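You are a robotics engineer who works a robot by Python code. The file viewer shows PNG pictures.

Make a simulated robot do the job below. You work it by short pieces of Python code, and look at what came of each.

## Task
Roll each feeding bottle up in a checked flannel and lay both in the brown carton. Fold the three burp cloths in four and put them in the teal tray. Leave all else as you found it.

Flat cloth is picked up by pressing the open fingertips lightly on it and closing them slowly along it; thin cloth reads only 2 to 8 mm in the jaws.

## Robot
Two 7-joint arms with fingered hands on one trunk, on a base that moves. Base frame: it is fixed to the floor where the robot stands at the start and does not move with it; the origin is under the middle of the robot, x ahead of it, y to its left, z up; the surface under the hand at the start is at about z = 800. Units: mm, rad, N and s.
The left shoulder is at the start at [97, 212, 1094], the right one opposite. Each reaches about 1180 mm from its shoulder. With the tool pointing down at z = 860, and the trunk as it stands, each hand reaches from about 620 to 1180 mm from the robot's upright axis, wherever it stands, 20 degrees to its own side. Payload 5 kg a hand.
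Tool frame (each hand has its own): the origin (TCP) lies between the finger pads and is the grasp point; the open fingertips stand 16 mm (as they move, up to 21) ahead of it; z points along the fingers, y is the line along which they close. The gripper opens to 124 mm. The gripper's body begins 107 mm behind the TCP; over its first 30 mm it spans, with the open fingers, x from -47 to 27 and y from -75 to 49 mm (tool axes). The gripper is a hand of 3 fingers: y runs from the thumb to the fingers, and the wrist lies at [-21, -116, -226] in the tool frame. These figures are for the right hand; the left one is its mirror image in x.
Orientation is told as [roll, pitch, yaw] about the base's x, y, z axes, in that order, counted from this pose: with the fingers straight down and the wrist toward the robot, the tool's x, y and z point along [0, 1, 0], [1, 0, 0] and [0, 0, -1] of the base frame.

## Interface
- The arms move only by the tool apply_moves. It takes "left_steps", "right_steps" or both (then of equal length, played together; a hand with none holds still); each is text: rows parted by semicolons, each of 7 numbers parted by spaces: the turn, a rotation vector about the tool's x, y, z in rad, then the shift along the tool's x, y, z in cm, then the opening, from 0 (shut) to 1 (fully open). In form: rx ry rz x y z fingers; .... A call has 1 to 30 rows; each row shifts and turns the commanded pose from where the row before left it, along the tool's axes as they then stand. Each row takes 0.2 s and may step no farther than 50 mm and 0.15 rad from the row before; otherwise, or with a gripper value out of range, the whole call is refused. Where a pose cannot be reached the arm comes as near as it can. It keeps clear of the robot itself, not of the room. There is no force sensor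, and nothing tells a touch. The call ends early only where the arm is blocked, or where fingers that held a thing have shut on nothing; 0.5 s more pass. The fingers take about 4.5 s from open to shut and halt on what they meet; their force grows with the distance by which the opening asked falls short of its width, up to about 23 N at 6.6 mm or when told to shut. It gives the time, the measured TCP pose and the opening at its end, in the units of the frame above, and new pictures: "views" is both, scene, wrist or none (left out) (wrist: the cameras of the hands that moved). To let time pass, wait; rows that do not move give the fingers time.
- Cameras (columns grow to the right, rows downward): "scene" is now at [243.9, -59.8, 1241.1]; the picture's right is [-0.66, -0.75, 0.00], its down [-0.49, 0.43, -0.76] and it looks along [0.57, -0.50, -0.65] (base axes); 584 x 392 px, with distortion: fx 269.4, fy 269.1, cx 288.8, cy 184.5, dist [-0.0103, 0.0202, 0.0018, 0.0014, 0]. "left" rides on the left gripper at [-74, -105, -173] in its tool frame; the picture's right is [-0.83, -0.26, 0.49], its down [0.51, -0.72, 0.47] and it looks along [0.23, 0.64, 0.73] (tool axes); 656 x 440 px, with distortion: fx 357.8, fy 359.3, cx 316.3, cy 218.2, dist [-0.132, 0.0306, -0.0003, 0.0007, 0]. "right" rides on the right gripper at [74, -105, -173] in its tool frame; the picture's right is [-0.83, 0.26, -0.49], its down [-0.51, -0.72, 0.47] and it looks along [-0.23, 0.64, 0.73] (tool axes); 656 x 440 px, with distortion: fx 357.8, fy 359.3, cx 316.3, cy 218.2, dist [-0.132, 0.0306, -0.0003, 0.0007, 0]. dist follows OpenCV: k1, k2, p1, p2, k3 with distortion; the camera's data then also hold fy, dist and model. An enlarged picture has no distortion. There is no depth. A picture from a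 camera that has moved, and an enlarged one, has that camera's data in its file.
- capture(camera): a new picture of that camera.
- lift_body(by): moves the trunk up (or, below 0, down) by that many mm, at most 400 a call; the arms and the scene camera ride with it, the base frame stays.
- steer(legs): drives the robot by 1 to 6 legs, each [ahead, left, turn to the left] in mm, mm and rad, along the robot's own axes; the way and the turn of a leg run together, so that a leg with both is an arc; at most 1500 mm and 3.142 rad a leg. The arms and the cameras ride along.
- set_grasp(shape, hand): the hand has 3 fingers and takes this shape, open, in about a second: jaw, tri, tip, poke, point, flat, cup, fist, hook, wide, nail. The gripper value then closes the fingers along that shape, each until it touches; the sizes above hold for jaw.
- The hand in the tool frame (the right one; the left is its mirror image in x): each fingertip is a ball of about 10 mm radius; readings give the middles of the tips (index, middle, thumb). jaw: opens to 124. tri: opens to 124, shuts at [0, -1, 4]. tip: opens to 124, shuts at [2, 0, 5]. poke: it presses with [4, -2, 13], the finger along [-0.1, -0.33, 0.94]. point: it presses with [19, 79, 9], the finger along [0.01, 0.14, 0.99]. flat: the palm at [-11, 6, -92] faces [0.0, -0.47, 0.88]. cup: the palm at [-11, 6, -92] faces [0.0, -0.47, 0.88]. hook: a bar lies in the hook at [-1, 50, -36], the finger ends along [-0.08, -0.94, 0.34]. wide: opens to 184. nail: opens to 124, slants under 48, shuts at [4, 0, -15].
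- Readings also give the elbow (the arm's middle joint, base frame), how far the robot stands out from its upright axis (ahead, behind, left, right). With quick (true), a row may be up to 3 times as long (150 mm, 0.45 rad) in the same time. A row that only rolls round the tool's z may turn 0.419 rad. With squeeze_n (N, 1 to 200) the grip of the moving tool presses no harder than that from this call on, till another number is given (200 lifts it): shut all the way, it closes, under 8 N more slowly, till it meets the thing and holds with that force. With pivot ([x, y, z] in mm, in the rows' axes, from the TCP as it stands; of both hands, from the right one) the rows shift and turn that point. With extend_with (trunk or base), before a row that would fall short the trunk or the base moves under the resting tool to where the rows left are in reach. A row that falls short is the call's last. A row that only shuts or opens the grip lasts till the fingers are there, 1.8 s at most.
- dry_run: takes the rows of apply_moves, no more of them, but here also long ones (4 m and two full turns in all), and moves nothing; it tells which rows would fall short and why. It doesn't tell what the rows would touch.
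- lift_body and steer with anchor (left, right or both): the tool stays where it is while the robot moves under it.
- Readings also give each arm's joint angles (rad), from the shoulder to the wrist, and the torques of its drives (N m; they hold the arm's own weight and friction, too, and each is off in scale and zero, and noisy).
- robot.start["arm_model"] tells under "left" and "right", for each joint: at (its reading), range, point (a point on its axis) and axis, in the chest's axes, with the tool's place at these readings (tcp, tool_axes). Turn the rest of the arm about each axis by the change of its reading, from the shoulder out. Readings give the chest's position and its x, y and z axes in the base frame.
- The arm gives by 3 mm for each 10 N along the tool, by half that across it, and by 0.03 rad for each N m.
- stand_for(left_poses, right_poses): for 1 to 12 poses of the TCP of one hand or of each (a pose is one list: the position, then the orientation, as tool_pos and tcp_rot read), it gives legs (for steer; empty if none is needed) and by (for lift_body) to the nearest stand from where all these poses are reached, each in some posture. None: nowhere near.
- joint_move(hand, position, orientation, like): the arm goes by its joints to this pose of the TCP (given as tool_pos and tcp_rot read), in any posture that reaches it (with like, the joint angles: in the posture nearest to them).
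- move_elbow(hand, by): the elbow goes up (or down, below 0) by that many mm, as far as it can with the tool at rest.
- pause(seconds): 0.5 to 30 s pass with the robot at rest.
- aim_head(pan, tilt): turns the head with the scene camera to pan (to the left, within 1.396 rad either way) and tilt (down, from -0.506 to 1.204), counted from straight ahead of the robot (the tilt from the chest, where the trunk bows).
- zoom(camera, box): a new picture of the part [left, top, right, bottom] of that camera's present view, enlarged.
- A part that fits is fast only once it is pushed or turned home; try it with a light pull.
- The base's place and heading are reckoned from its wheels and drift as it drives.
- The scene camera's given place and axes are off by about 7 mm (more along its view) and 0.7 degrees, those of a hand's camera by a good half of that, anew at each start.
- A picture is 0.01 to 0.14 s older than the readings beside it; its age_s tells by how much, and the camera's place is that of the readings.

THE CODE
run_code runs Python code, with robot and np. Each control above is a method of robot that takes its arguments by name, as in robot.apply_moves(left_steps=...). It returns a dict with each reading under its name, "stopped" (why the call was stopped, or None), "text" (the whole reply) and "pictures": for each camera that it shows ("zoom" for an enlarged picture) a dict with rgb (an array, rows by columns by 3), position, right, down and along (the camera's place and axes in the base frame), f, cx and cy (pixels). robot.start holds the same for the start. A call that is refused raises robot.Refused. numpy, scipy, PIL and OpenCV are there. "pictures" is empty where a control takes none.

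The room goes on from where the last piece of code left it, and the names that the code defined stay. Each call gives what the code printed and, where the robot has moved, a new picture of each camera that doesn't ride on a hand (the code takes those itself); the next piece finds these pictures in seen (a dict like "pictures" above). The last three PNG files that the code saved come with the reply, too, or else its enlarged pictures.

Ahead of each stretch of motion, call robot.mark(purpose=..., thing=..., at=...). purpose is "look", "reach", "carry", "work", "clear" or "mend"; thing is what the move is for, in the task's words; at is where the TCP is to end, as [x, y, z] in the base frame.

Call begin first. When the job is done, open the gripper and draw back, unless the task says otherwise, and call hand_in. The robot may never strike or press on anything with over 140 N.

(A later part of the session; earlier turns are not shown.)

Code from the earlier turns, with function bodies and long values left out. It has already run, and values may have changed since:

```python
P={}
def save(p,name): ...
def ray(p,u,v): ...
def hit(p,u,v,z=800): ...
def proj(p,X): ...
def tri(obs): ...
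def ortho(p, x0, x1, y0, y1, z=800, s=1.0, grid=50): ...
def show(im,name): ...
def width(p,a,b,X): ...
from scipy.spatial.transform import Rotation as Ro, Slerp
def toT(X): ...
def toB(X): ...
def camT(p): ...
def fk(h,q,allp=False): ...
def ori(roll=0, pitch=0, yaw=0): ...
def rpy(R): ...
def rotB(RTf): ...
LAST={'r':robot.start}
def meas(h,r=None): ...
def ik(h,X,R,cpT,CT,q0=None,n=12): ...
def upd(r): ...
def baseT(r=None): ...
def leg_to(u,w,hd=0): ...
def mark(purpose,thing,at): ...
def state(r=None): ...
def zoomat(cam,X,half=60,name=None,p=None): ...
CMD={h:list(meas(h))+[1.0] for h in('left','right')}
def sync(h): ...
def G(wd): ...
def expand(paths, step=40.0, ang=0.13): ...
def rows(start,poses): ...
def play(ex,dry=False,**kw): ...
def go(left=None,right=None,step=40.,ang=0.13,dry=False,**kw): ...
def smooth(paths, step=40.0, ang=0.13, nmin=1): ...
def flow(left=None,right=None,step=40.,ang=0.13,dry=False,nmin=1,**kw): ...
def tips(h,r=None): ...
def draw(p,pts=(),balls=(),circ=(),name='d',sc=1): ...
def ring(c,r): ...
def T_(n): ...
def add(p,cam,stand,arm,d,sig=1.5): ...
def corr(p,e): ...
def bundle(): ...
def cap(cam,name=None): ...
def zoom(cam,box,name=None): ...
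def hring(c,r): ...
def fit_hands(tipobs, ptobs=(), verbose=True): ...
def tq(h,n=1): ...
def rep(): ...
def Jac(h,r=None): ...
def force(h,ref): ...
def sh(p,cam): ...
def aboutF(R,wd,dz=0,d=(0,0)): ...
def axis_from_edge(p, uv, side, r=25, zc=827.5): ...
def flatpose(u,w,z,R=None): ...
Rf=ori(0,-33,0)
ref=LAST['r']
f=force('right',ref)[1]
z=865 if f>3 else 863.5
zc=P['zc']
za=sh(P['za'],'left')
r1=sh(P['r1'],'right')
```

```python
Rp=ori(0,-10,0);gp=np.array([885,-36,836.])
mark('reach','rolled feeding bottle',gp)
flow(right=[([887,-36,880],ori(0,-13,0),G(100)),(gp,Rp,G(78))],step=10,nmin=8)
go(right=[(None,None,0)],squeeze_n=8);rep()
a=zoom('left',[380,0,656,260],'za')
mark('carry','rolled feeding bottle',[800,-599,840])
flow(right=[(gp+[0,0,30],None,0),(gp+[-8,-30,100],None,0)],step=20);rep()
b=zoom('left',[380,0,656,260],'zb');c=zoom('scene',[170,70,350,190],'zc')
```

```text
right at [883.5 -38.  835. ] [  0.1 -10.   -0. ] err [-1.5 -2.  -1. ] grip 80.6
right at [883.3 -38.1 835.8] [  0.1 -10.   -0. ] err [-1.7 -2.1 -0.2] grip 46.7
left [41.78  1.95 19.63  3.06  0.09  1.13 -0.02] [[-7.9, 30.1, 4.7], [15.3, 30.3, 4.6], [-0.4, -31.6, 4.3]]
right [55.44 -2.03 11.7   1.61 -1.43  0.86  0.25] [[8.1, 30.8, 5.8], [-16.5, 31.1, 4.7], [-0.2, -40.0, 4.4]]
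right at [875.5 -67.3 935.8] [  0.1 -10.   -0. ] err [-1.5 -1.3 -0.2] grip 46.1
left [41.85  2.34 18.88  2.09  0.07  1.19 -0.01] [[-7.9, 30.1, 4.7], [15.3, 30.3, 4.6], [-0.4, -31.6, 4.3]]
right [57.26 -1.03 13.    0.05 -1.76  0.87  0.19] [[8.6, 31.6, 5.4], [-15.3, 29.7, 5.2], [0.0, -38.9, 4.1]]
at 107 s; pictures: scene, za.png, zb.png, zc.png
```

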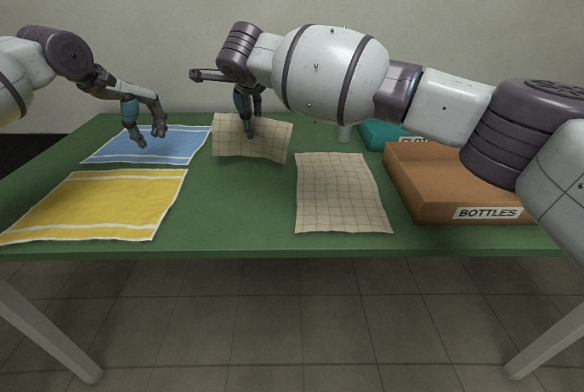

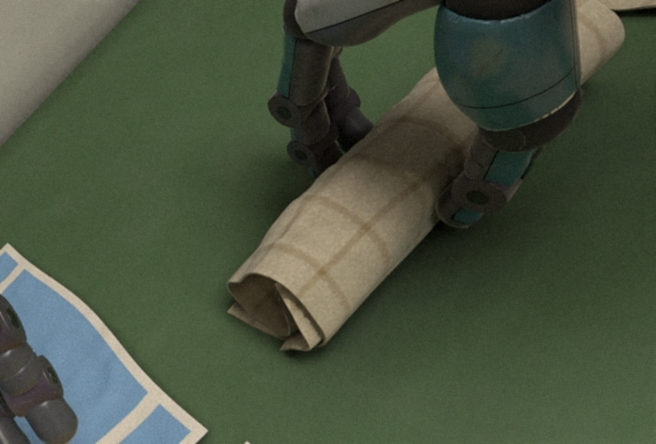

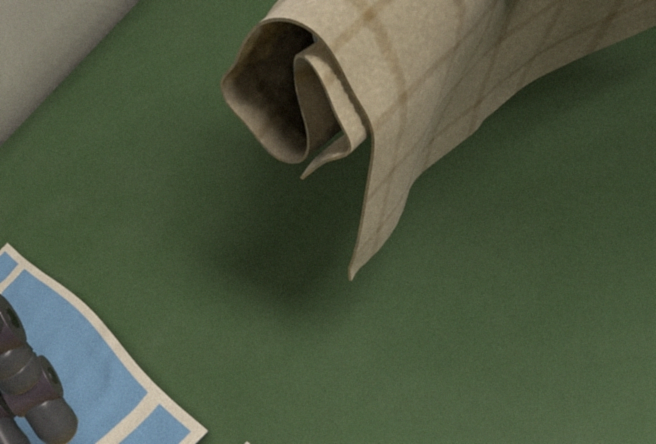

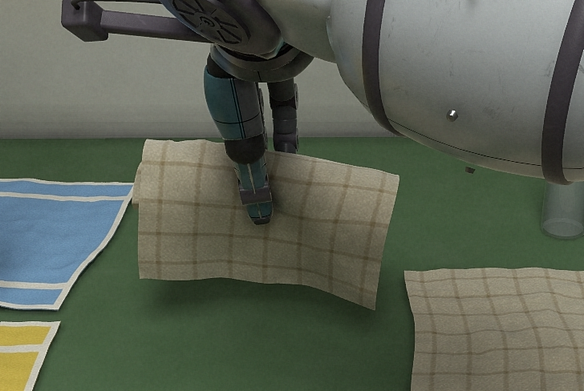

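```python
Rp=ori(-8,-6,0)
flow(right=[([865,-200,985],ori(-4,-8,0),0),([845,-450,992],Rp,0),([836,-597,985],Rp,0),([836,-599,925],Rp,0)],step=40,squeeze_n=11);rep()
r=upd(robot.aim_head(pan=-0.35,tilt=0.6))
b=cap('right','r1');c=zoom('scene',[230,60,480,230],'zc')
```

```text
right at [ 833.4 -600.4  925.3] [-7.9 -6.1 -0.3] err [-2.6 -1.4  0.3] grip 45.8
left [41.36  1.5  18.62  2.51  0.07  1.29 -0.11] [[-7.9, 30.1, 4.7], [15.3, 30.3, 4.6], [-0.4, -31.6, 4.3]]
right [45.44  1.99 14.21  0.79 -1.14  1.32  0.3 ] [[8.1, 30.6, 5.8], [-15.3, 29.7, 5.2], [0.0, -38.9, 4.1]]
at 112 s; pictures: scene, r1.png, zc.png
```

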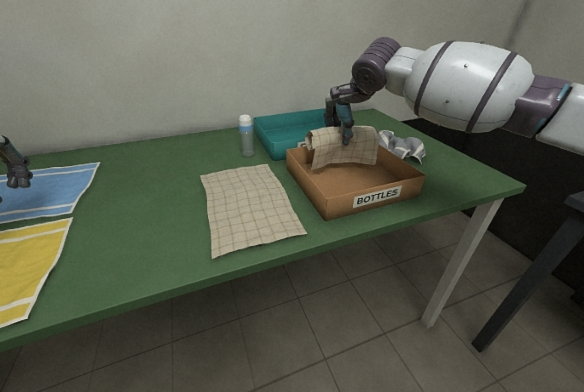

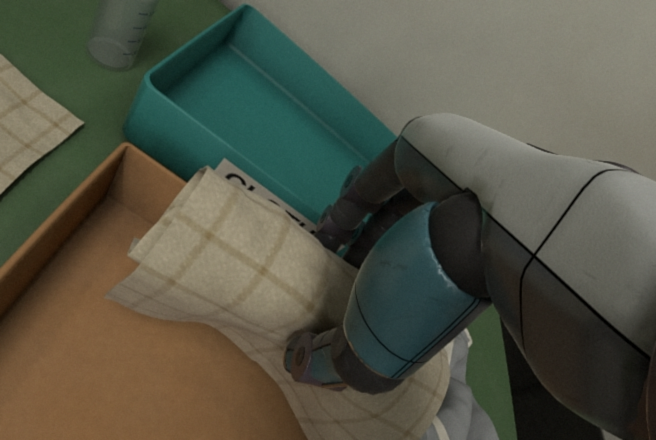

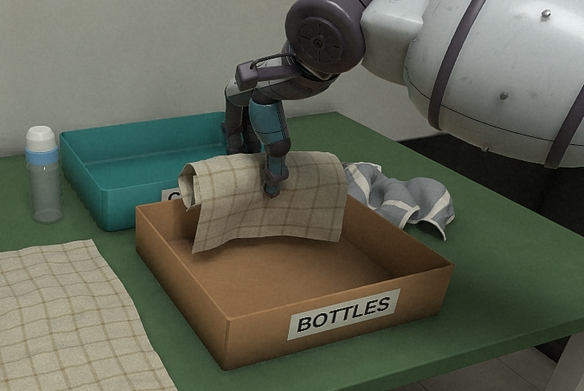

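```python
zc=P['zc'];r1=sh(P['r1'],'right')
print('tail L',tri([(zc,192,252),(r1,106,296)]))
def hitu(p,u,v,U):
    o,r=ray(p,u,v);return o+r*(U-o[0])/r[0]
print('tail R',hitu(zc,338,241,800),'top R',hitu(zc,336,154,826),'top L',hitu(zc,190,163,826), 'side R',hitu(zc,348,185,803),'side L',hitu(zc,200,200,803))
print([hit(zc,*uv,871) for uv in[(228,320),(136,206),(453,265)]])
```

```text
tail L (array([ 797.32, -500.43,  836.23]), [1.7, 1.7])
tail R [ 800.   -727.74  805.78] top R [ 826.   -716.92  927.48] top L [ 826.   -503.23  946.23] side R [ 803.   -727.58  890.83] side L [ 803.   -508.3   906.32]
[array([ 614.6 , -453.65,  871.  ]), array([ 880.61, -452.89,  871.  ]), array([ 617.78, -739.84,  871.  ])]
at 112 s; pictures: none, as the robot has not moved
```

```python
ref=LAST['r']
flow(right=[([838,-585,900],ori(-12,-6,0),0),([820,-583,868],None,0),([800,-583,848],None,0)],step=10);rep();ref=LAST['r']
c=zoom('scene',[260,90,440,210],'zc')
go(right=[([797,-583,839.5],None,0,2)]);print(force('right',ref))
b=cap('right','r1');c=zoom('scene',[260,90,440,210],'zb')
```

```text
right at [ 798.2 -584.4  847.7] [-11.9  -6.    0.1] err [-1.8 -1.4 -0.3] grip 45.8
left [42.17  1.89 19.07  2.71 -0.04  1.16  0.04] [[-7.9, 30.1, 4.7], [15.3, 30.3, 4.6], [-0.4, -31.6, 4.3]]
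right [43.09  4.77 14.45 -0.03 -1.3   1.1   0.24] [[8.1, 30.6, 5.8], [-15.3, 29.7, 5.2], [0.0, -38.9, 4.1]]
right at [ 795.8 -584.6  843.6] [-11.9  -6.2   0.1] err [-1.2 -1.6  4.1] grip 45.8
(array([ 3.2, -0.6,  5.2]), np.float64(7.3))
at 115 s; pictures: scene, zc.png, r1.png, zb.png
```

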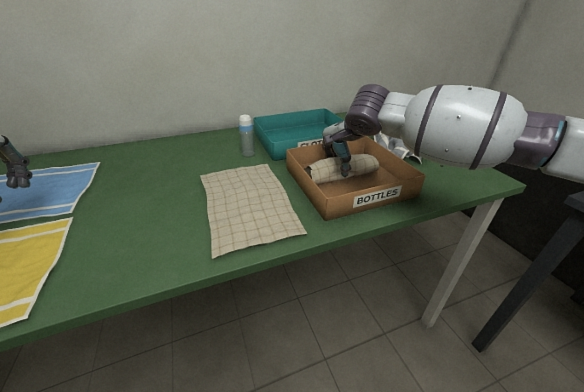

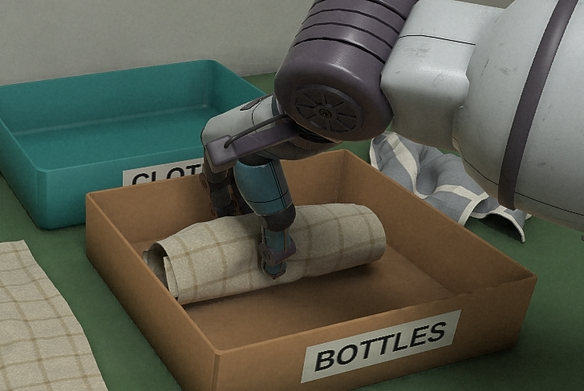

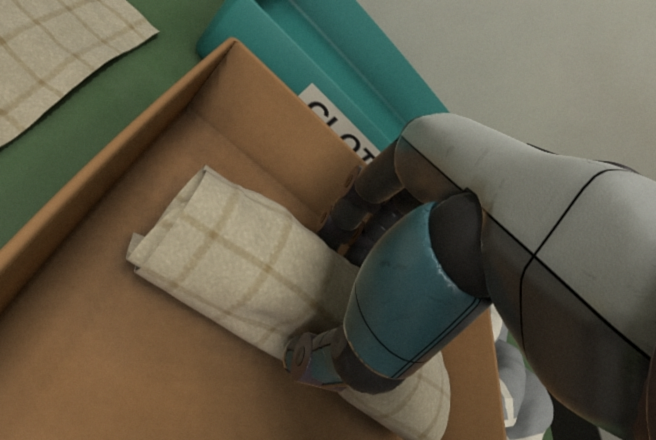

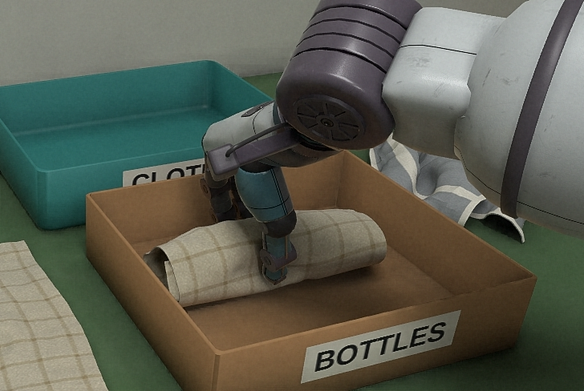

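```python
mark('clear','rolled feeding bottle',[797,-590,930])
go(right=[([797,-583,843],None,G(68),5),(None,None,G(68))],squeeze_n=11)
B2=np.array([1020,-359,803.]);Rg2=ori(-65,0,22)
hz=np.array([-Rg2[0,2],-Rg2[1,2],0]);hz/=np.linalg.norm(hz)
g2=B2+hz*2+[0,0,69];pre2=g2-Rg2[:,2]*70
pL=[([860,150,920],ori(-8,0,-14),G(50)),([930,-90,935],ori(-40,0,8),G(80)),(pre2,Rg2,G(96))]
pR=[([797,-592,890],None,None),([740,-600,945],ori(-4,-3,6),G(60)),([640,-600,960],ori(0,-2.6,13),G(56))]
flow(left=pL,right=pR,dry=True)
mark('reach','second feeding bottle',pre2)
flow(left=pL,right=pR);state()
a=cap('left','l1');b=cap('right','r1');c=zoom('scene',[190,80,340,180],'zc')
```

```text
right at [ 795.1 -584.1  842.4] [-11.9  -5.9   0. ] err [-1.9 -1.1 -0.6] grip 67.3
14 rows: every row is in reach
left fingertips at the last pose, as now bent (base frame): [[897.0, -578.0, 908.0], [896.0, -568.0, 887.0], [836.0, -579.0, 901.0]]
right fingertips at the last pose, as now bent (base frame): [[482.0, -753.0, 957.0], [480.0, -777.0, 957.0], [394.0, -756.0, 954.0]]
left at [ 994.1 -300.5  902.7] [-65.   -0.2  22.1] err [-1.4 -2.2  1.1] grip 97.7
right at [ 638.3 -601.8  960.7] [-0.  -2.6 12.9] err [-1.7 -1.8  0.7] grip 56.8
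left [ 994.1 -300.5  902.7] [-65.   -0.2  22.1] grip 97.7 jaw q [ 1.85  0.27 -1.18  1.11  0.62 -0.52  1.84] elbow [463. 131. 947.]
right [ 638.3 -601.8  960.7] [-0.  -2.6 12.9] grip 56.8 jaw q [ 2.12  1.39 -1.3   1.94  1.4  -1.11  0.37] elbow [ 134. -849. 1094.]
t 120.9 base (array([ -87.16, -174.  ]), np.float64(-0.007402838989451654)) chest [  -2. -173. 1105.]
at 121 s; pictures: scene, l1.png, r1.png, zc.png
```

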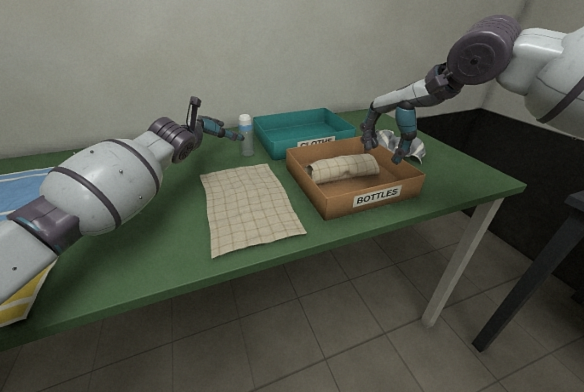

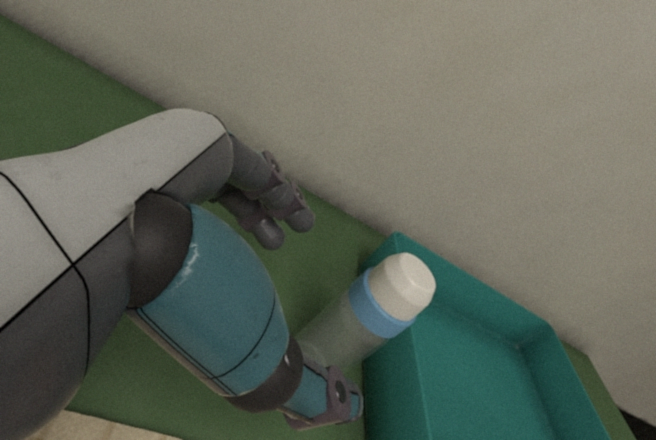

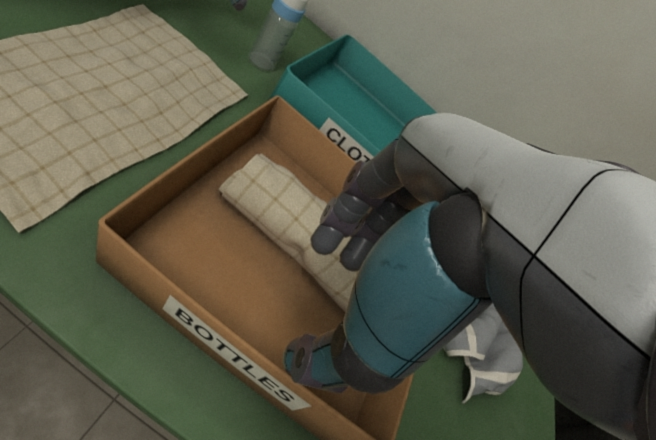

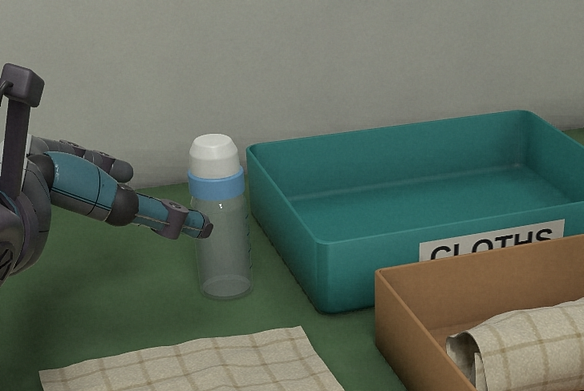

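```python
print(tri([(P['l1'],412,276),(P['zc'],213,140)]),hit(P['l1'],412,276,939),hit(P['zc'],213,140,939))
g2=np.array([1021,-357,803.])+hz*3+[0,0,68]
mark('reach','second feeding bottle',g2)
flow(left=[(g2-Rg2[:,2]*25,Rg2,G(80)),(g2,Rg2,G(66))],step=18)
go(left=[(None,None,0)],squeeze_n=8);print(tips('left'))
c=zoom('scene',[190,80,340,180],'zb')
if LAST['r']['left_grip_width']>40:
    t2=np.array([726,-300,832.])
    path=[(g2+[-18,8,42],ori(-55,0,19),None),([850,-315,925],ori(-10,0,8),None),(t2+[0,0,25],ori(25,0,0),None)]
    flow(left=path,dry=True)
    mark('carry','second feeding bottle',t2)
    flow(left=path);state()
    zs=zoom('scene',[170,140,330,270],'zc');cap('right','r1')
```

```text
(array([1016.41, -358.22,  937.71]), [4.0, 4.0]) [1008.19 -350.74  939.  ] [1023.37 -361.03  939.  ]
left at [1018.7 -356.5  872. ] [-65.1  -0.1  22. ] err [-1.2 -2.3  1. ] grip 71.3
left at [1018.9 -355.6  871.7] [-65.   -0.1  22.1] err [-0.9 -1.4  0.7] grip 44.7
[[1051.67 -351.68  877.83]
 [1047.67 -342.3   855.99]
 [ 987.77 -371.59  870.99]]
13 rows: every row is in reach
left fingertips at the last pose, as now bent (base frame): [[636.0, -512.0, 849.0], [642.0, -491.0, 859.0], [574.0, -485.0, 855.0]]
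left at [ 725.1 -301.2  858. ] [25.1  0.  -0.1] err [-0.9 -1.2  1. ] grip 43.8
left [ 725.1 -301.2  858. ] [25.1  0.  -0.1] grip 43.8 jaw q [ 2.3   0.09 -1.75  1.49  0.97 -1.67  1.25] elbow [ 493.   46. 1138.]
right [ 639.1 -601.9  960.5] [ 0.1 -2.5 12.8] grip 56.8 jaw q [ 2.12  1.38 -1.3   1.94  1.4  -1.11  0.36] elbow [ 135. -848. 1095.]
t 127.0 base (array([ -87.06, -173.97]), np.float64(-0.007402838989451654)) chest [  -1. -173. 1106.]
at 127 s; pictures: scene, zb.png, zc.png, r1.png
```

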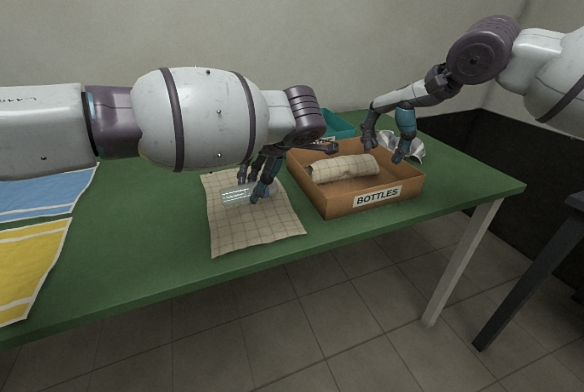

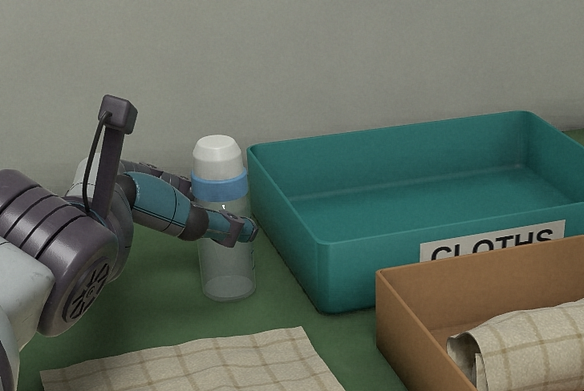

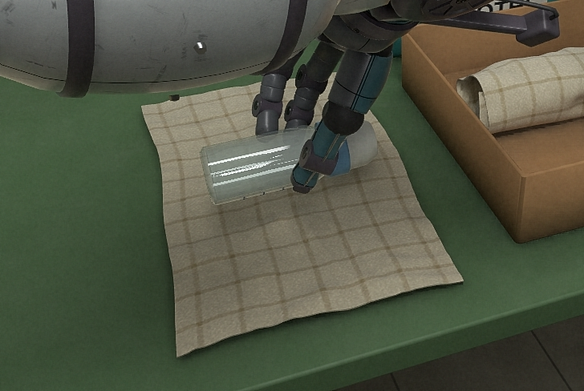

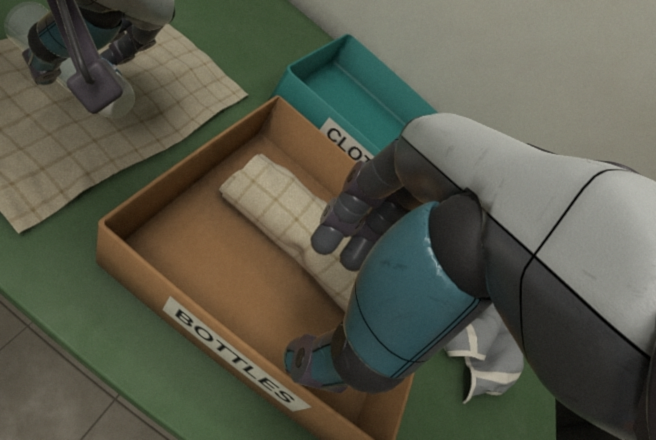

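```python
zc=P['zc'];e1,e2=hit(zc,210,176,853),hit(zc,372,141,853);print(e1,e2)
NL,NR=hit(zc,177,357,805),hit(zc,463,281,805);print(NL,NR,hit(zc,163,200,805),hit(zc,400,165,805))
t2=np.array([727,-299,831.5])
go(left=[(t2+[0,0,5],None,None),(t2,None,None,2)],step=15)
mark('clear','second feeding bottle',t2+[0,0,50])
go(left=[(None,None,G(62))])
RL=ori(0,-1.8,-13);RR=ori(0,-2.6,13)
pL=[(t2+[0,-8,50],ori(18,0,0),G(66)),([665,-245,895],ori(5,0,-10),G(60)),([630,-214,860],RL,G(54)),([630,-212,830],RL,G(54))]
pR=[([640,-570,960],None,None),([640,-450,940],None,None),([638,-378,880],RR,G(54)),([638,-372,836],RR,G(54))]
mark('reach','second checked flannel',[630,-212,830])
flow(left=pL,right=pR,step=30,dry=True)
flow(left=pL,right=pR,step=30);state()
bl=list(tips('left'))+list(tips('right'))
a=zoom('left',[420,40,656,200],'za');draw(a,balls=bl,name='d1')
b=zoom('right',[20,20,256,180],'zb');draw(b,balls=bl,name='d2')
c=zoom('scene',[190,180,330,275],'zc');draw(c,balls=bl,name='d3')
```

```text
[ 722.89 -232.06  853.  ] [ 724.37 -368.32  853.  ]
[ 590.41 -182.25  805.  ] [ 589.15 -395.3   805.  ] [ 768.51 -192.53  805.  ] [ 745.09 -400.69  805.  ]
left at [ 726.1 -300.8  831.3] [25.   0.2 -0.1] err [-0.9 -1.8 -0.2] grip 43.8
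left at [ 725.7 -301.   832.1] [25.   0.1 -0.1] err [-1.3 -2.   0.6] grip 62.1
11 rows: every row is in reach
left fingertips at the last pose, as now bent (base frame): [[572.0, -413.0, 827.0], [584.0, -393.0, 827.0], [503.0, -364.0, 825.0]]
right fingertips at the last pose, as now bent (base frame): [[541.0, -534.0, 833.0], [539.0, -559.0, 833.0], [464.0, -538.0, 830.0]]
left at [ 629.2 -213.3  829.9] [  0.   -1.8 -13.1] err [-0.8 -1.3 -0.1] grip 53.6
right at [ 636.8 -373.   836.3] [ 0.1 -2.5 12.8] err [-1.2 -1.   0.3] grip 54.8
left [ 629.2 -213.3  829.9] [  0.   -1.8 -13.1] grip 53.6 jaw q [ 2.16  0.58 -1.63  2.05  0.85 -1.32  1.35] elbow [ 436.  271. 1080.]
right [ 636.8 -373.   836.3] [ 0.1 -2.5 12.8] grip 54.8 jaw q [ 2.02  1.07 -1.45  2.13  0.94 -1.14  0.95] elbow [ 269. -788. 1054.]
t 132.3 base (array([ -87.06, -173.97]), np.float64(-0.007402838989451654)) chest [  -2. -172. 1107.]
at 132 s; pictures: scene, d2.png, zc.png, d3.png
```

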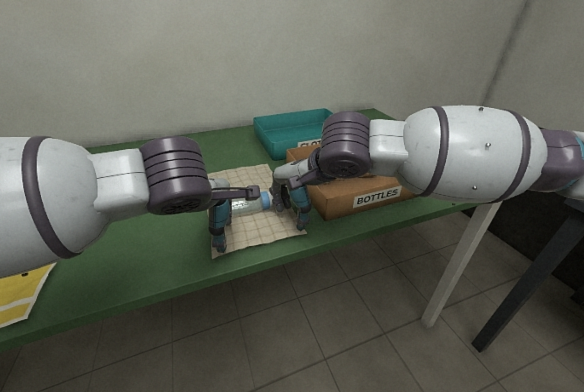

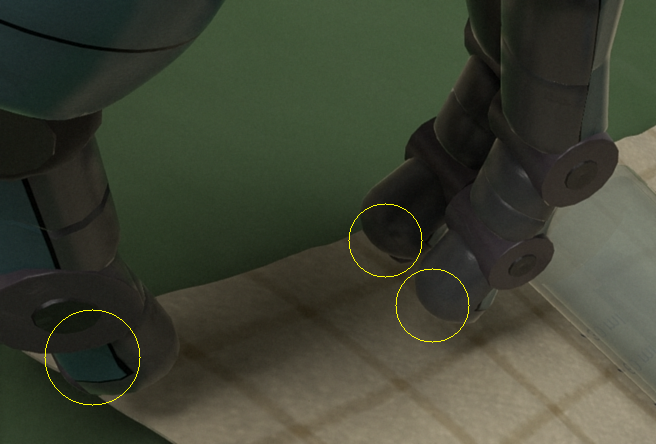

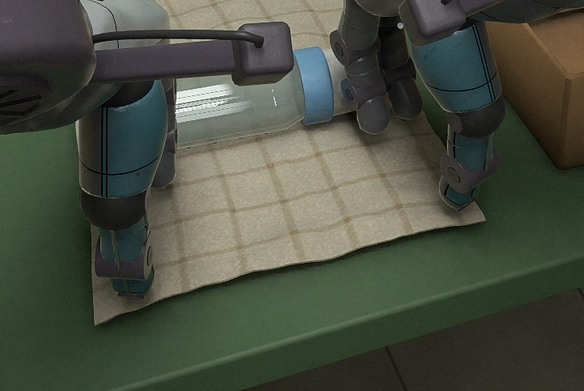

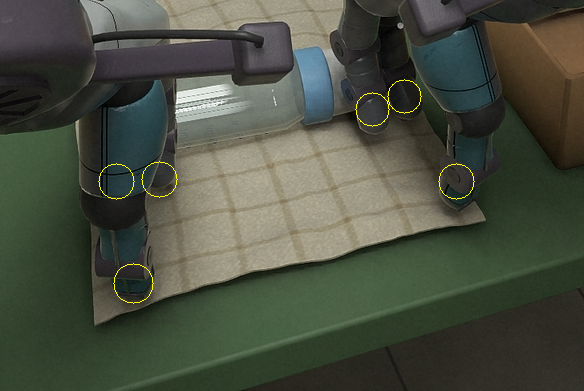

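```python
def touch(tg,want=1.3,first=1.2,maxit=4):
    # tg: hand -> (xy, expected contact z, R). Ends with the command about 'want' mm under the contact.
    ref=LAST['r']
    go(**{h:[([*xy,z+4],R,None),([*xy,z-first],R,None,2)] for h,(xy,z,R) in tg.items()})
    for it in range(maxit):
        mv={}
        for h in tg:
            X,_=meas(h);e=X[2]-CMD[h][0][2];f=force(h,ref)[1];print('  ',h,'z',X[2].round(1),'err',round(e,1),'F',f)
            if e<0.8: mv[h]=[(CMD[h][0]-[0,0,min(2.2,max(0.7,want-e+(0.6 if e<.3 else 0)))],None,None)]
            elif e>2.4: mv[h]=[(CMD[h][0]+[0,0,e-want],None,None)]
        if not mv: break
        go(**mv)
    return {h:meas(h)[0][2] for h in tg}
def pitched(R,dp): return R@Ro.from_rotvec([np.radians(dp),0,0]).as_matrix()
print(rpy(pitched(ori(0,-2,13),-1)))
def fwd(h):
    y=CMD[h][1][:,1].copy();y[2]=0;return y/np.linalg.norm(y)
def close1(hs,follow=7,to=24,n=9,dirs=None):
    go(**{h:[(CMD[h][0]+(dirs[h] if dirs else fwd(h))*follow-[0,0,.2],pitched(CMD[h][1],-0.8),G(to),n)] for h in hs},squeeze_n=5)
    for h in hs: print(h,LAST['r'][h+'_fingertips'])
def close2(hs,follow=4,dirs=None):
    go(**{h:[(CMD[h][0]+(dirs[h] if dirs else fwd(h))*follow-[0,0,.3],pitched(CMD[h][1],-0.9),0,7),(CMD[h][0]+(dirs[h] if dirs else fwd(h))*follow-[0,0,1.2],None,0,3)] for h in hs},squeeze_n=8)
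    for h in hs: print(h,LAST['r'][h+'_fingertips'])
RL=ori(0,-1.9,-13);RR=ori(0,-2.4,13)
print(touch({'left':([632,-211],815.8,RL),'right':([640,-371],822.2,RR)}))
mark('work','second checked flannel',[643,-211,814])
U={'left':np.array([1.,0,0]),'right':np.array([1.,0,0])}
close1(['left','right'],follow=9,dirs=U)
a=zoom('left',[420,40,656,200],'za');b=zoom('right',[20,20,256,180],'zb');c=zoom('scene',[190,180,330,275],'zc')
```

```text
[ 0. -3. 13.]
left at [ 630.9 -212.6  815.4] [ -0.   -1.9 -13.1] err [-1.1 -1.6  0.8] grip 53.6
right at [ 638.8 -372.4  822.4] [ 0.1 -2.4 12.9] err [-1.2 -1.4  1.4] grip 54.5
   left z 815.4 err 0.8 F 1.0
   right z 822.4 err 1.4 F 2.0
left at [ 630.8 -212.6  815.1] [  0.   -1.8 -13.1] err [-1.2 -1.6  1.2] grip 53.6
   left z 815.1 err 1.2 F 1.6
   right z 822.3 err 1.3 F 2.0
{'left': np.float64(815.0999999999999), 'right': np.float64(822.2999999999998)}
left at [ 639.3 -212.5  814.1] [ -0.1  -2.6 -13.1] err [-1.7 -1.5  0.4] grip 32.5
right at [ 647.6 -372.   822.2] [ 0.  -3.1 12.9] err [-1.4 -1.   1.4] grip 27.5
left [[-8.0, 22.5, 4.1], [14.7, 25.3, 4.2], [0.0, -21.6, 1.6]]
right [[7.8, 22.2, 4.6], [-15.1, 23.1, 3.8], [0.3, -22.3, 3.2]]
at 136 s; pictures: scene, za.png, zb.png, zc.png
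```

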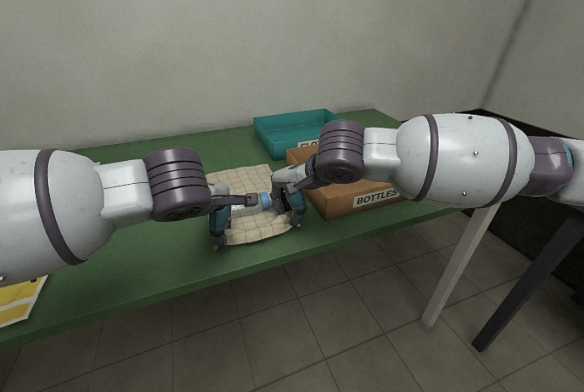

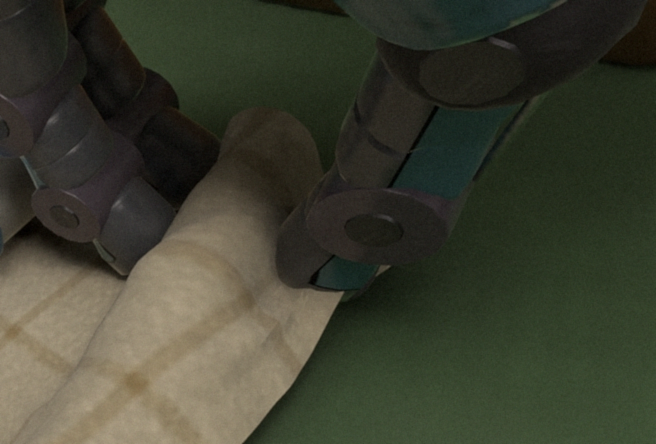

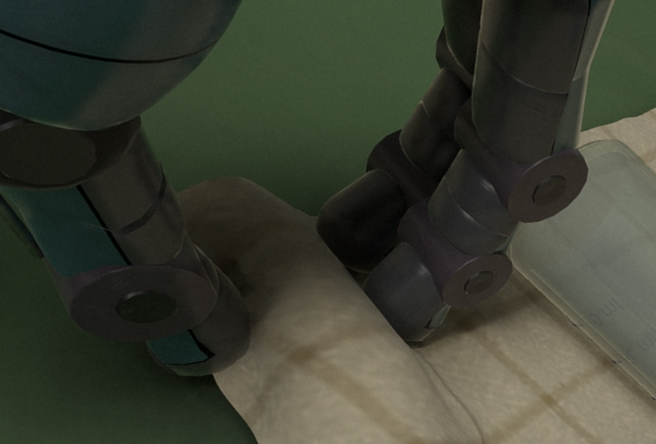

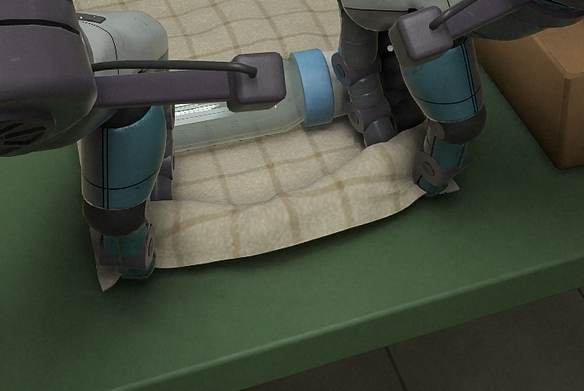

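```python
close2(['left','right'],follow=4,dirs=U)
go(left=[(None,None,0)],right=[(None,None,0)],squeeze_n=13)
a=zoom('left',[420,40,656,200],'za')
if min(LAST['r']['left_grip_width'],LAST['r']['right_grip_width'])>1.5:
    flow(left=[([650,-210,833],None,0),([670,-209,862],ori(0,-2,-13),0),([700,-209,878],None,0)],right=[([658,-373,840],None,0),([678,-378,869],ori(0,-2,13),0),([708,-381,885],None,0)],step=12)
c=zoom('scene',[180,140,340,250],'zc');cap('left','l1');
```

```text
left at [ 644.3 -213.1  812.9] [  0.3  -3.7 -13.1] err [-0.7 -2.1  0.4] grip 8.7
right at [ 652.1 -371.9  820.4] [ 0.2 -3.8 12.8] err [-0.9 -0.9  0.8] grip 9.3
left [[-7.7, 9.7, 4.8], [15.2, 13.0, 3.8], [-0.2, -8.4, 2.8]]
right [[7.9, 11.2, 4.3], [-15.0, 13.0, 4.1], [1.4, -8.2, 1.7]]
left at [ 644.1 -213.   812.5] [  0.3  -3.7 -13.1] err [-0.9 -2.   0. ] grip 7.2
right at [ 651.8 -371.9  820.3] [ 0.2 -3.8 12.9] err [-1.2 -0.9  0.7] grip 7.5
left at [ 699.2 -212.7  878.3] [ -0.2  -2.  -13.3] err [-0.8 -3.7  0.3] grip 6.7
right at [ 707.1 -379.4  885.5] [ 0.1 -2.  13. ] err [-0.9  1.6  0.5] grip 6.1
at 143 s; pictures: scene, za.png, zc.png, l1.png
```

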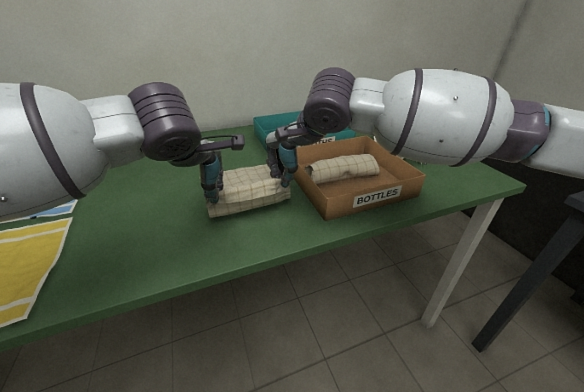

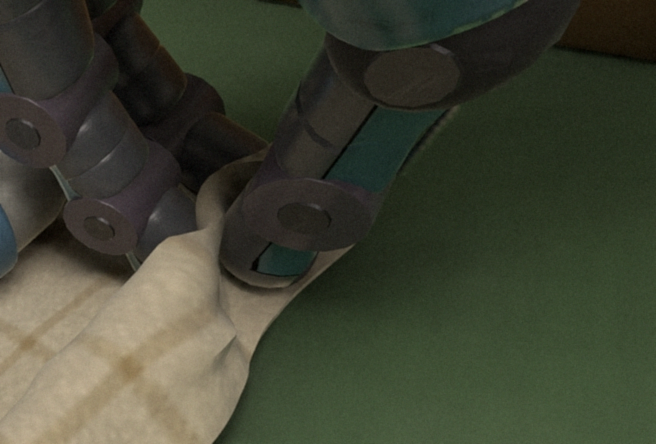

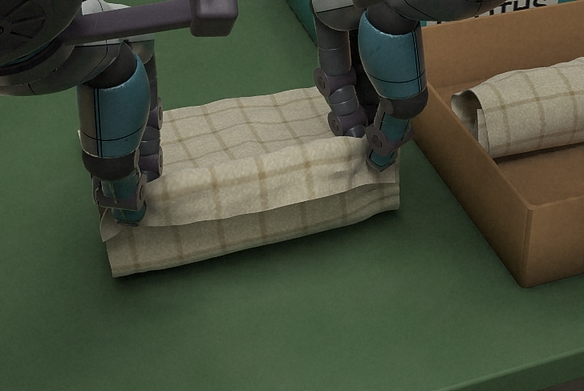

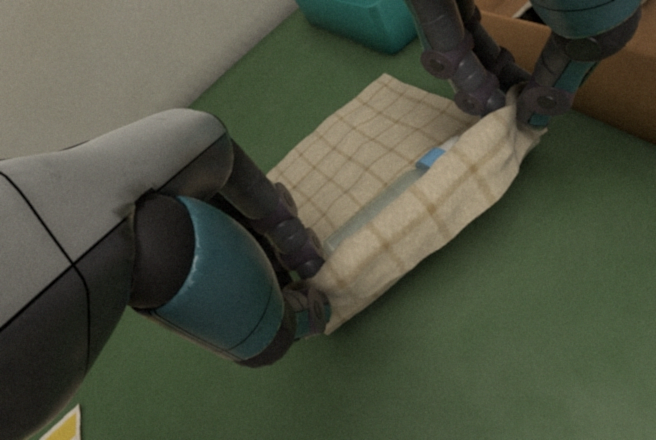

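```python
flow(left=[([730,-214,880],None,0),([765,-215,873],None,0),([797,-215,863],None,0),([813,-215,843],None,0)],right=[([738,-378,887],None,0),([773,-379,880],None,0),([805,-379,870],None,0),([821,-379,850],None,0)],step=13)
cap('right','r1');cap('left','l1');c=zoom('scene',[180,130,330,230],'zc')
```

```text
left at [ 812.3 -218.   843.8] [ -0.1  -2.  -13.2] err [-0.7 -3.   0.8] grip 6.7
right at [ 820.1 -380.1  849.1] [-0.  -2.  12.9] err [-0.9 -1.1 -0.9] grip 6.1
at 145 s; pictures: scene, r1.png, l1.png, zc.png
```

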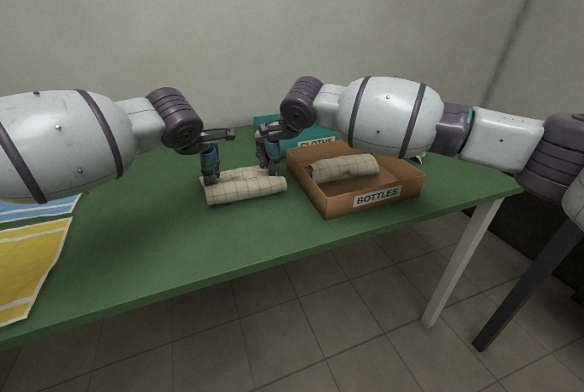

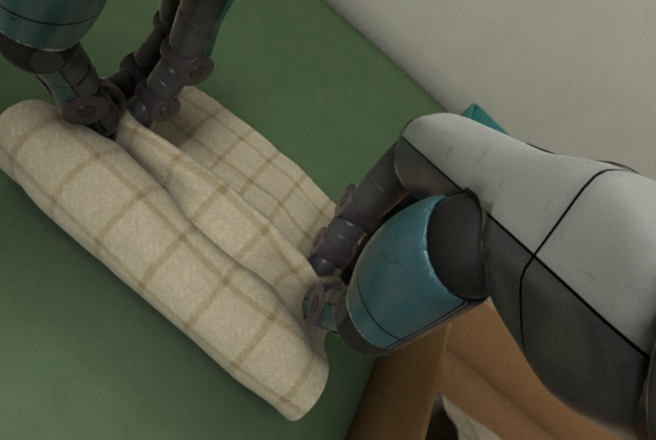

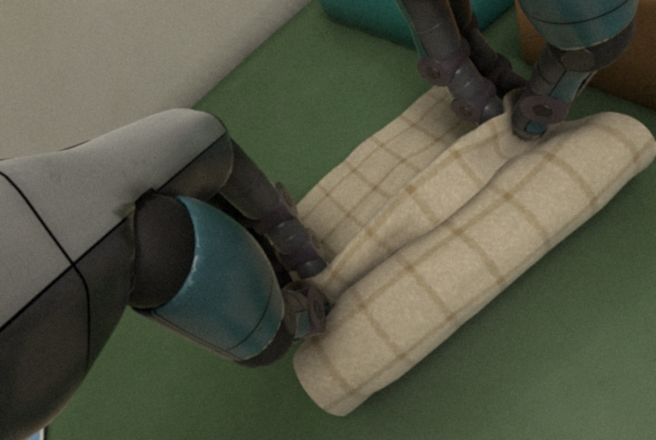

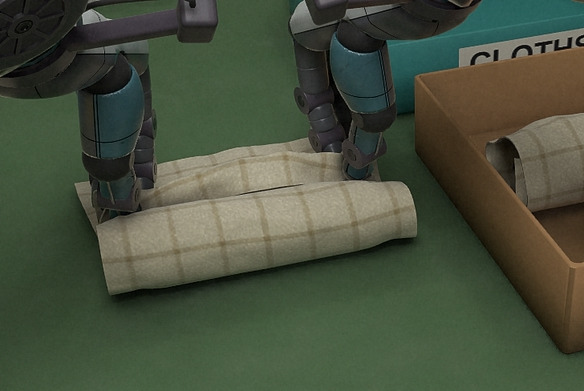

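```python
zc=P['zc'];print([axis_from_edge(zc,uv,-1) for uv in[(180,285),(260,271),(340,254)]])
go(left=[([815,-215,835],None,0)],right=[([823,-379,842],None,0)],step=10)
mark('clear','second checked flannel',[830,-200,880])
go(left=[([824,-214,835],None,G(20),4),(None,None,G(20))],right=[([832,-380,842],None,G(20),4),(None,None,G(20))],squeeze_n=13)
flow(left=[([834,-208,858],None,None),([838,-185,890],None,None),([860,-70,910],ori(0,0,-22),G(40))],right=[([842,-385,865],None,None),([838,-385,900],ori(0,-4,11),None),([745,-330,920],ori(0,-22,2),G(40))],step=24)
cap('right','r1');cap('left','l1');c=zoom('scene',[180,130,330,230],'zc')
```

```text
[(np.float64(776.9621524371283), np.float64(-238.91239132677765)), (np.float64(773.4316052028607), np.float64(-290.3821214216182)), (np.float64(773.1432390780867), np.float64(-344.71962558921257))]
left at [ 814.6 -217.   835.6] [ -0.1  -2.1 -13.2] err [-0.4 -2.   0.6] grip 6.7
right at [ 822.4 -379.8  842. ] [-0.  -2.1 12.9] err [-0.6 -0.8 -0. ] grip 6.1
left at [ 823.7 -216.2  834.6] [ -0.1  -2.1 -13.2] err [-0.3 -2.2 -0.4] grip 20.9
right at [ 830.8 -380.6  841.7] [-0.  -2.1 12.9] err [-1.2 -0.6 -0.3] grip 19.4
left at [859.4 -73.1 909.4] [  0.3  -0.3 -21.9] err [-0.6 -3.1 -0.6] grip 40.0
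right at [ 744.2 -330.9  919.5] [  0.1 -22.1   2. ] err [-0.8 -0.9 -0.5] grip 38.6
at 150 s; pictures: scene, r1.png, l1.png, zc.png
```

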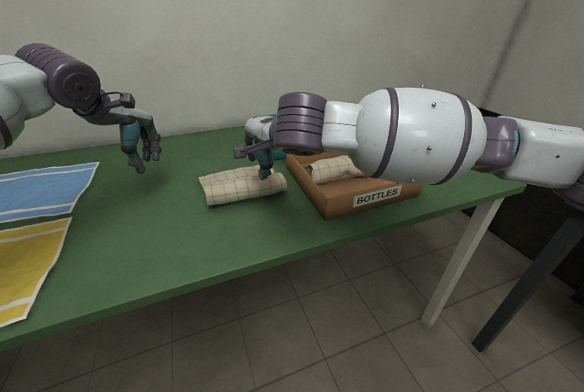

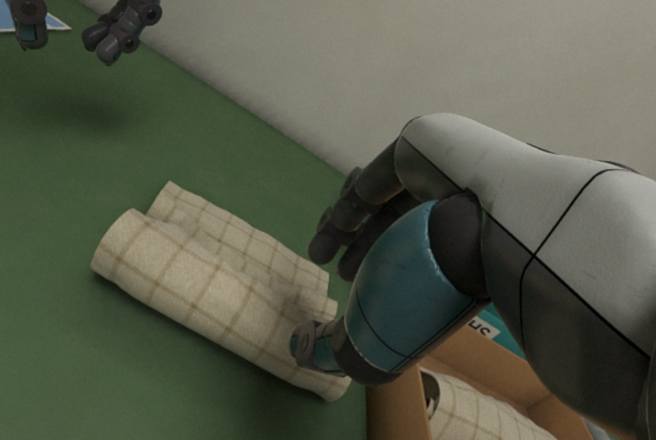

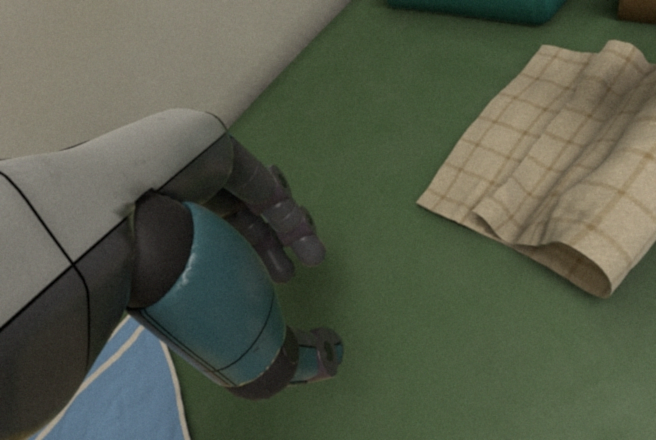

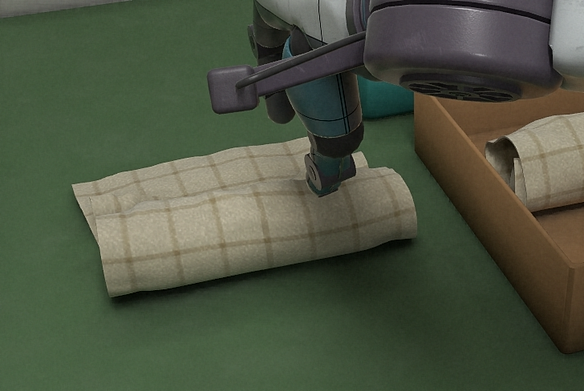

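```python
zc=P['zc'];print([axis_from_edge(zc,uv,-1) for uv in[(180,286),(260,271),(340,255)]],hit(zc,72,183,804))
mark('reach','second feeding bottle in flannel',[700,-312,900])
pL=[([800,-130,925],ori(0,-10,-12),G(45)),([715,-290,915],ori(0,-24,0),G(50))]
pR=[([760,-470,960],ori(0,-12,12),G(70)),([800,-540,960],ori(0,-8,28),G(100))]
flow(left=pL,right=pR,step=30,dry=True)
flow(left=pL,right=pR,step=30)
r=upd(robot.set_grasp(shape='flat',hand='left'));CMD['left'][2]=1.0
path=[(flatpose(800,-308,915),Rf,1),(flatpose(793,-311,872),Rf,1)]
flow(left=path,step=22,dry=True)
flow(left=path,step=22);state();print(tips('left'));ref=LAST['r']
cap('right','r1');cap('left','l1');c=zoom('scene',[180,130,330,230],'zc')
```

```text
[(np.float64(775.7858349079055), np.float64(-239.25742104289338)), (np.float64(773.3071888999763), np.float64(-290.84305676963004)), (np.float64(771.8521130763809), np.float64(-344.7936705408547))] [ 924.17 -184.28  804.  ]
11 rows: every row is in reach
left fingertips at the last pose, as now bent (base frame): [[625.0, -502.0, 922.0], [632.0, -479.0, 922.0], [574.0, -477.0, 899.0]]
right fingertips at the last pose, as now bent (base frame): [[637.0, -733.0, 959.0], [641.0, -756.0, 959.0], [581.0, -753.0, 952.0]]
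left at [ 714.1 -292.5  914.5] [ -0.1 -24.   -0.1] err [-0.9 -2.5 -0.5] grip 47.8
right at [ 798.6 -541.9  959.3] [ 0.2 -8.1 27.7] err [-1.4 -1.9 -0.7] grip 99.8
7 rows: every row is in reach
left fingertips at the last pose, as now bent (base frame): [[656.0, -541.0, 864.0], [678.0, -515.0, 867.0], [589.0, -564.0, 864.0]]
left at [ 702.6 -314.1  780.5] [  0.3 -33.   -0.2] err [-0.2 -3.1 -1. ] grip 0.0
left [ 702.6 -314.1  780.5] [  0.3 -33.   -0.2] grip 0.0 flat q [ 2.03  0.29 -1.8   1.87  0.11 -1.56  1.79] elbow [ 477.  138. 1009.]
right [ 798.6 -541.9  959.3] [ 0.2 -8.1 27.7] grip 99.8 jaw q [ 2.14  1.07 -1.35  1.53  1.57 -0.96 -0.04] elbow [ 273. -788. 1089.]
t 156.0 base (array([ -86.99, -169.36]), np.float64(-0.004402838989451652)) chest [  -2. -172. 1107.]
[[ 786.75 -330.12  870.18]
 [ 799.66 -298.84  872.12]
 [ 728.68 -365.97  866.31]]
at 156 s; pictures: scene, r1.png, l1.png, zc.png
```

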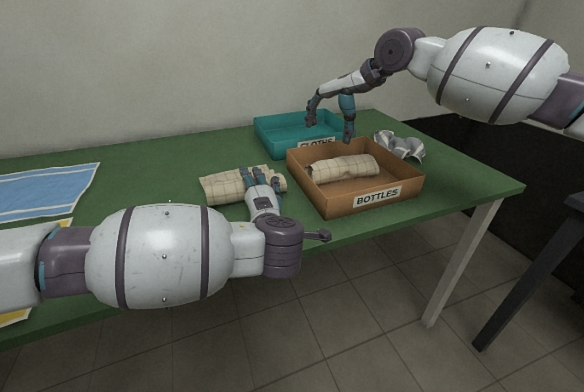

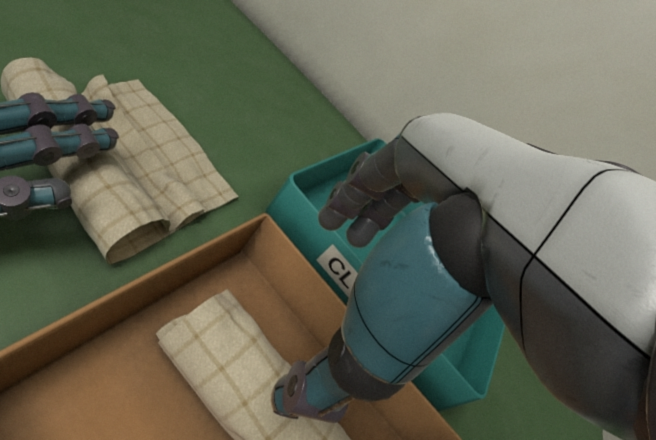

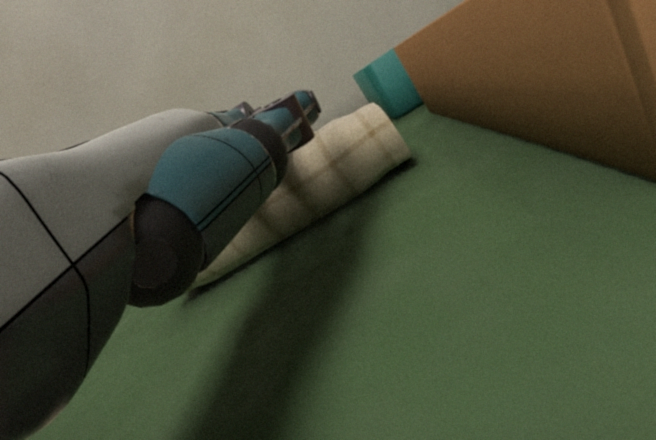

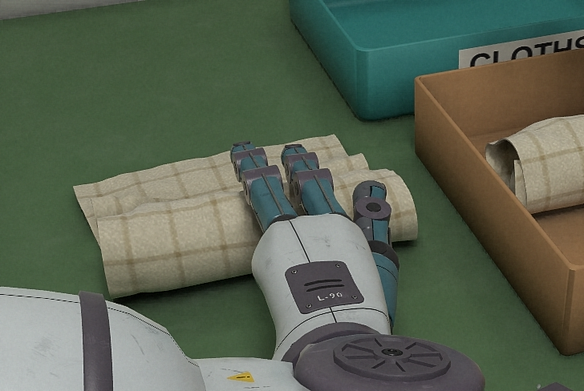

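```python
z=859
go(left=[(flatpose(793,-309,z+4),Rf,1),(flatpose(793,-309,z),Rf,1)])
for i in range(3):
    f=force('left',ref)[1];e=meas('left')[0][2]-CMD['left'][0][2];print(z,f,e)
    if e>0.3 and f>1.2: break
    z-=2;go(left=[(flatpose(793,-309,z),Rf,1)])
mark('work','second feeding bottle in flannel',flatpose(940,-309,z))
go(left=[(flatpose(803,-309,z-1),Rf,1),(flatpose(870,-309,z-.5),Rf,1)],step=10);print(force('left',ref))
a=zoom('right',[0,30,300,290],'za');c=zoom('scene',[180,130,330,230],'zc')
```

```text
left at [ 702. -311.  768.] [  0.3 -33.   -0.2] err [-0.7 -2.  -0.5] grip 0.0
859 0.3 -0.5276164589789687
left at [ 702.  -310.9  766.5] [  0.3 -33.   -0.2] err [-0.7 -1.9 -0. ] grip 0.0
857 -0.3 -0.027616458978968694
left at [ 701.8 -311.   764.8] [  0.2 -33.1  -0.2] err [-0.9 -2.   0.3] grip 0.0
855 1.2 0.27238354102098583
left at [ 701.8 -310.9  763.3] [  0.2 -33.2  -0.2] err [-0.9 -1.9  0.8] grip 0.0
left at [ 779.1 -311.1  761.9] [  0.3 -33.   -0.2] err [-0.6 -2.1 -0.1] grip 0.0
(array([-0.7, -0.1,  0. ]), np.float64(-0.3))
at 161 s; pictures: scene, za.png, zc.png
```

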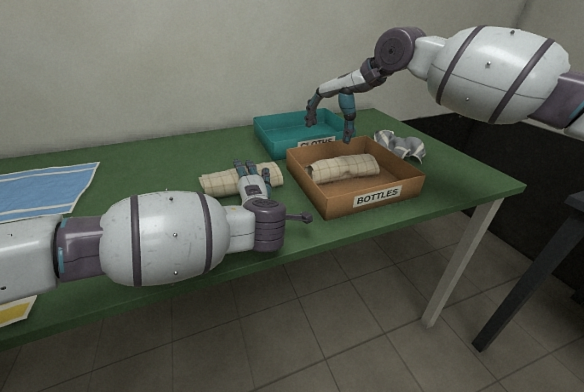

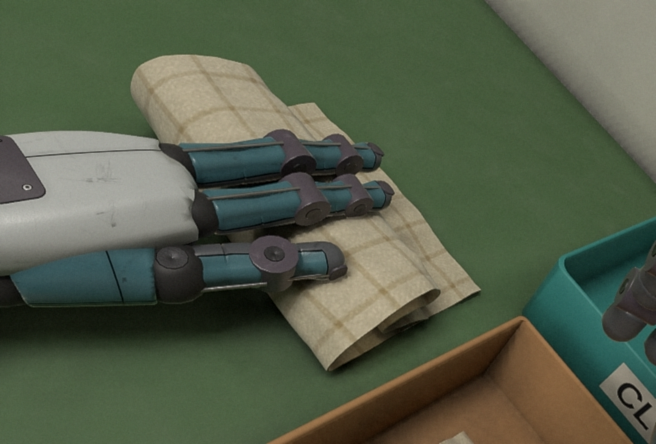

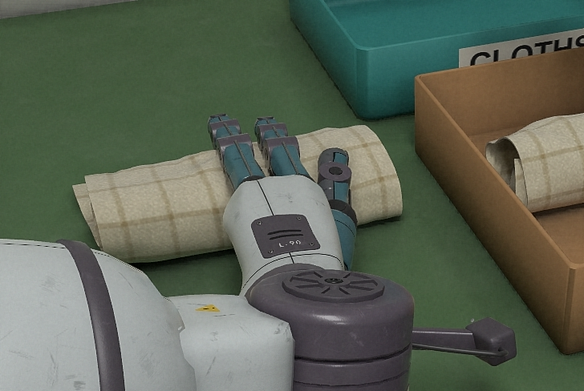

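```python
zc=P['zc'];print([axis_from_edge(zc,uv,-1) for uv in[(140,262),(220,252),(380,221)]],[axis_from_edge(zc,uv,1) for uv in[(100,173),(200,152),(330,128)]])
go(left=[(flatpose(872,-307,850),Rf,1)]);print(force('left',ref))
go(left=[(flatpose(935,-305,850),Rf,1)],step=10);print(force('left',ref))
a=zoom('right',[0,30,300,290],'za');c=zoom('scene',[180,130,330,230],'zc');cap('left','l1');
```

```text
[(np.float64(813.0352555520136), np.float64(-218.3312189507808)), (np.float64(805.3217787522993), np.float64(-270.13864335025625)), (np.float64(802.4965575142006), np.float64(-382.2102520248843))] [(np.float64(843.5599464371879), np.float64(-205.56073621534273)), (np.float64(847.7625246839995), np.float64(-281.33222611613405)), (np.float64(848.7509602853335), np.float64(-385.9610931691459))]
left at [ 781.4 -309.5  758.8] [  0.1 -33.2  -0.2] err [-0.3 -2.5 -0.7] grip 0.0
(array([-0.8, -0.3,  1.3]), np.float64(0.9))
left at [ 844.3 -307.4  758.6] [  0.2 -33.   -0.3] err [-0.4 -2.4 -0.9] grip 0.0
(array([-3.6, -0.1,  0.7]), np.float64(-0.9))
at 165 s; pictures: scene, za.png, zc.png, l1.png
```

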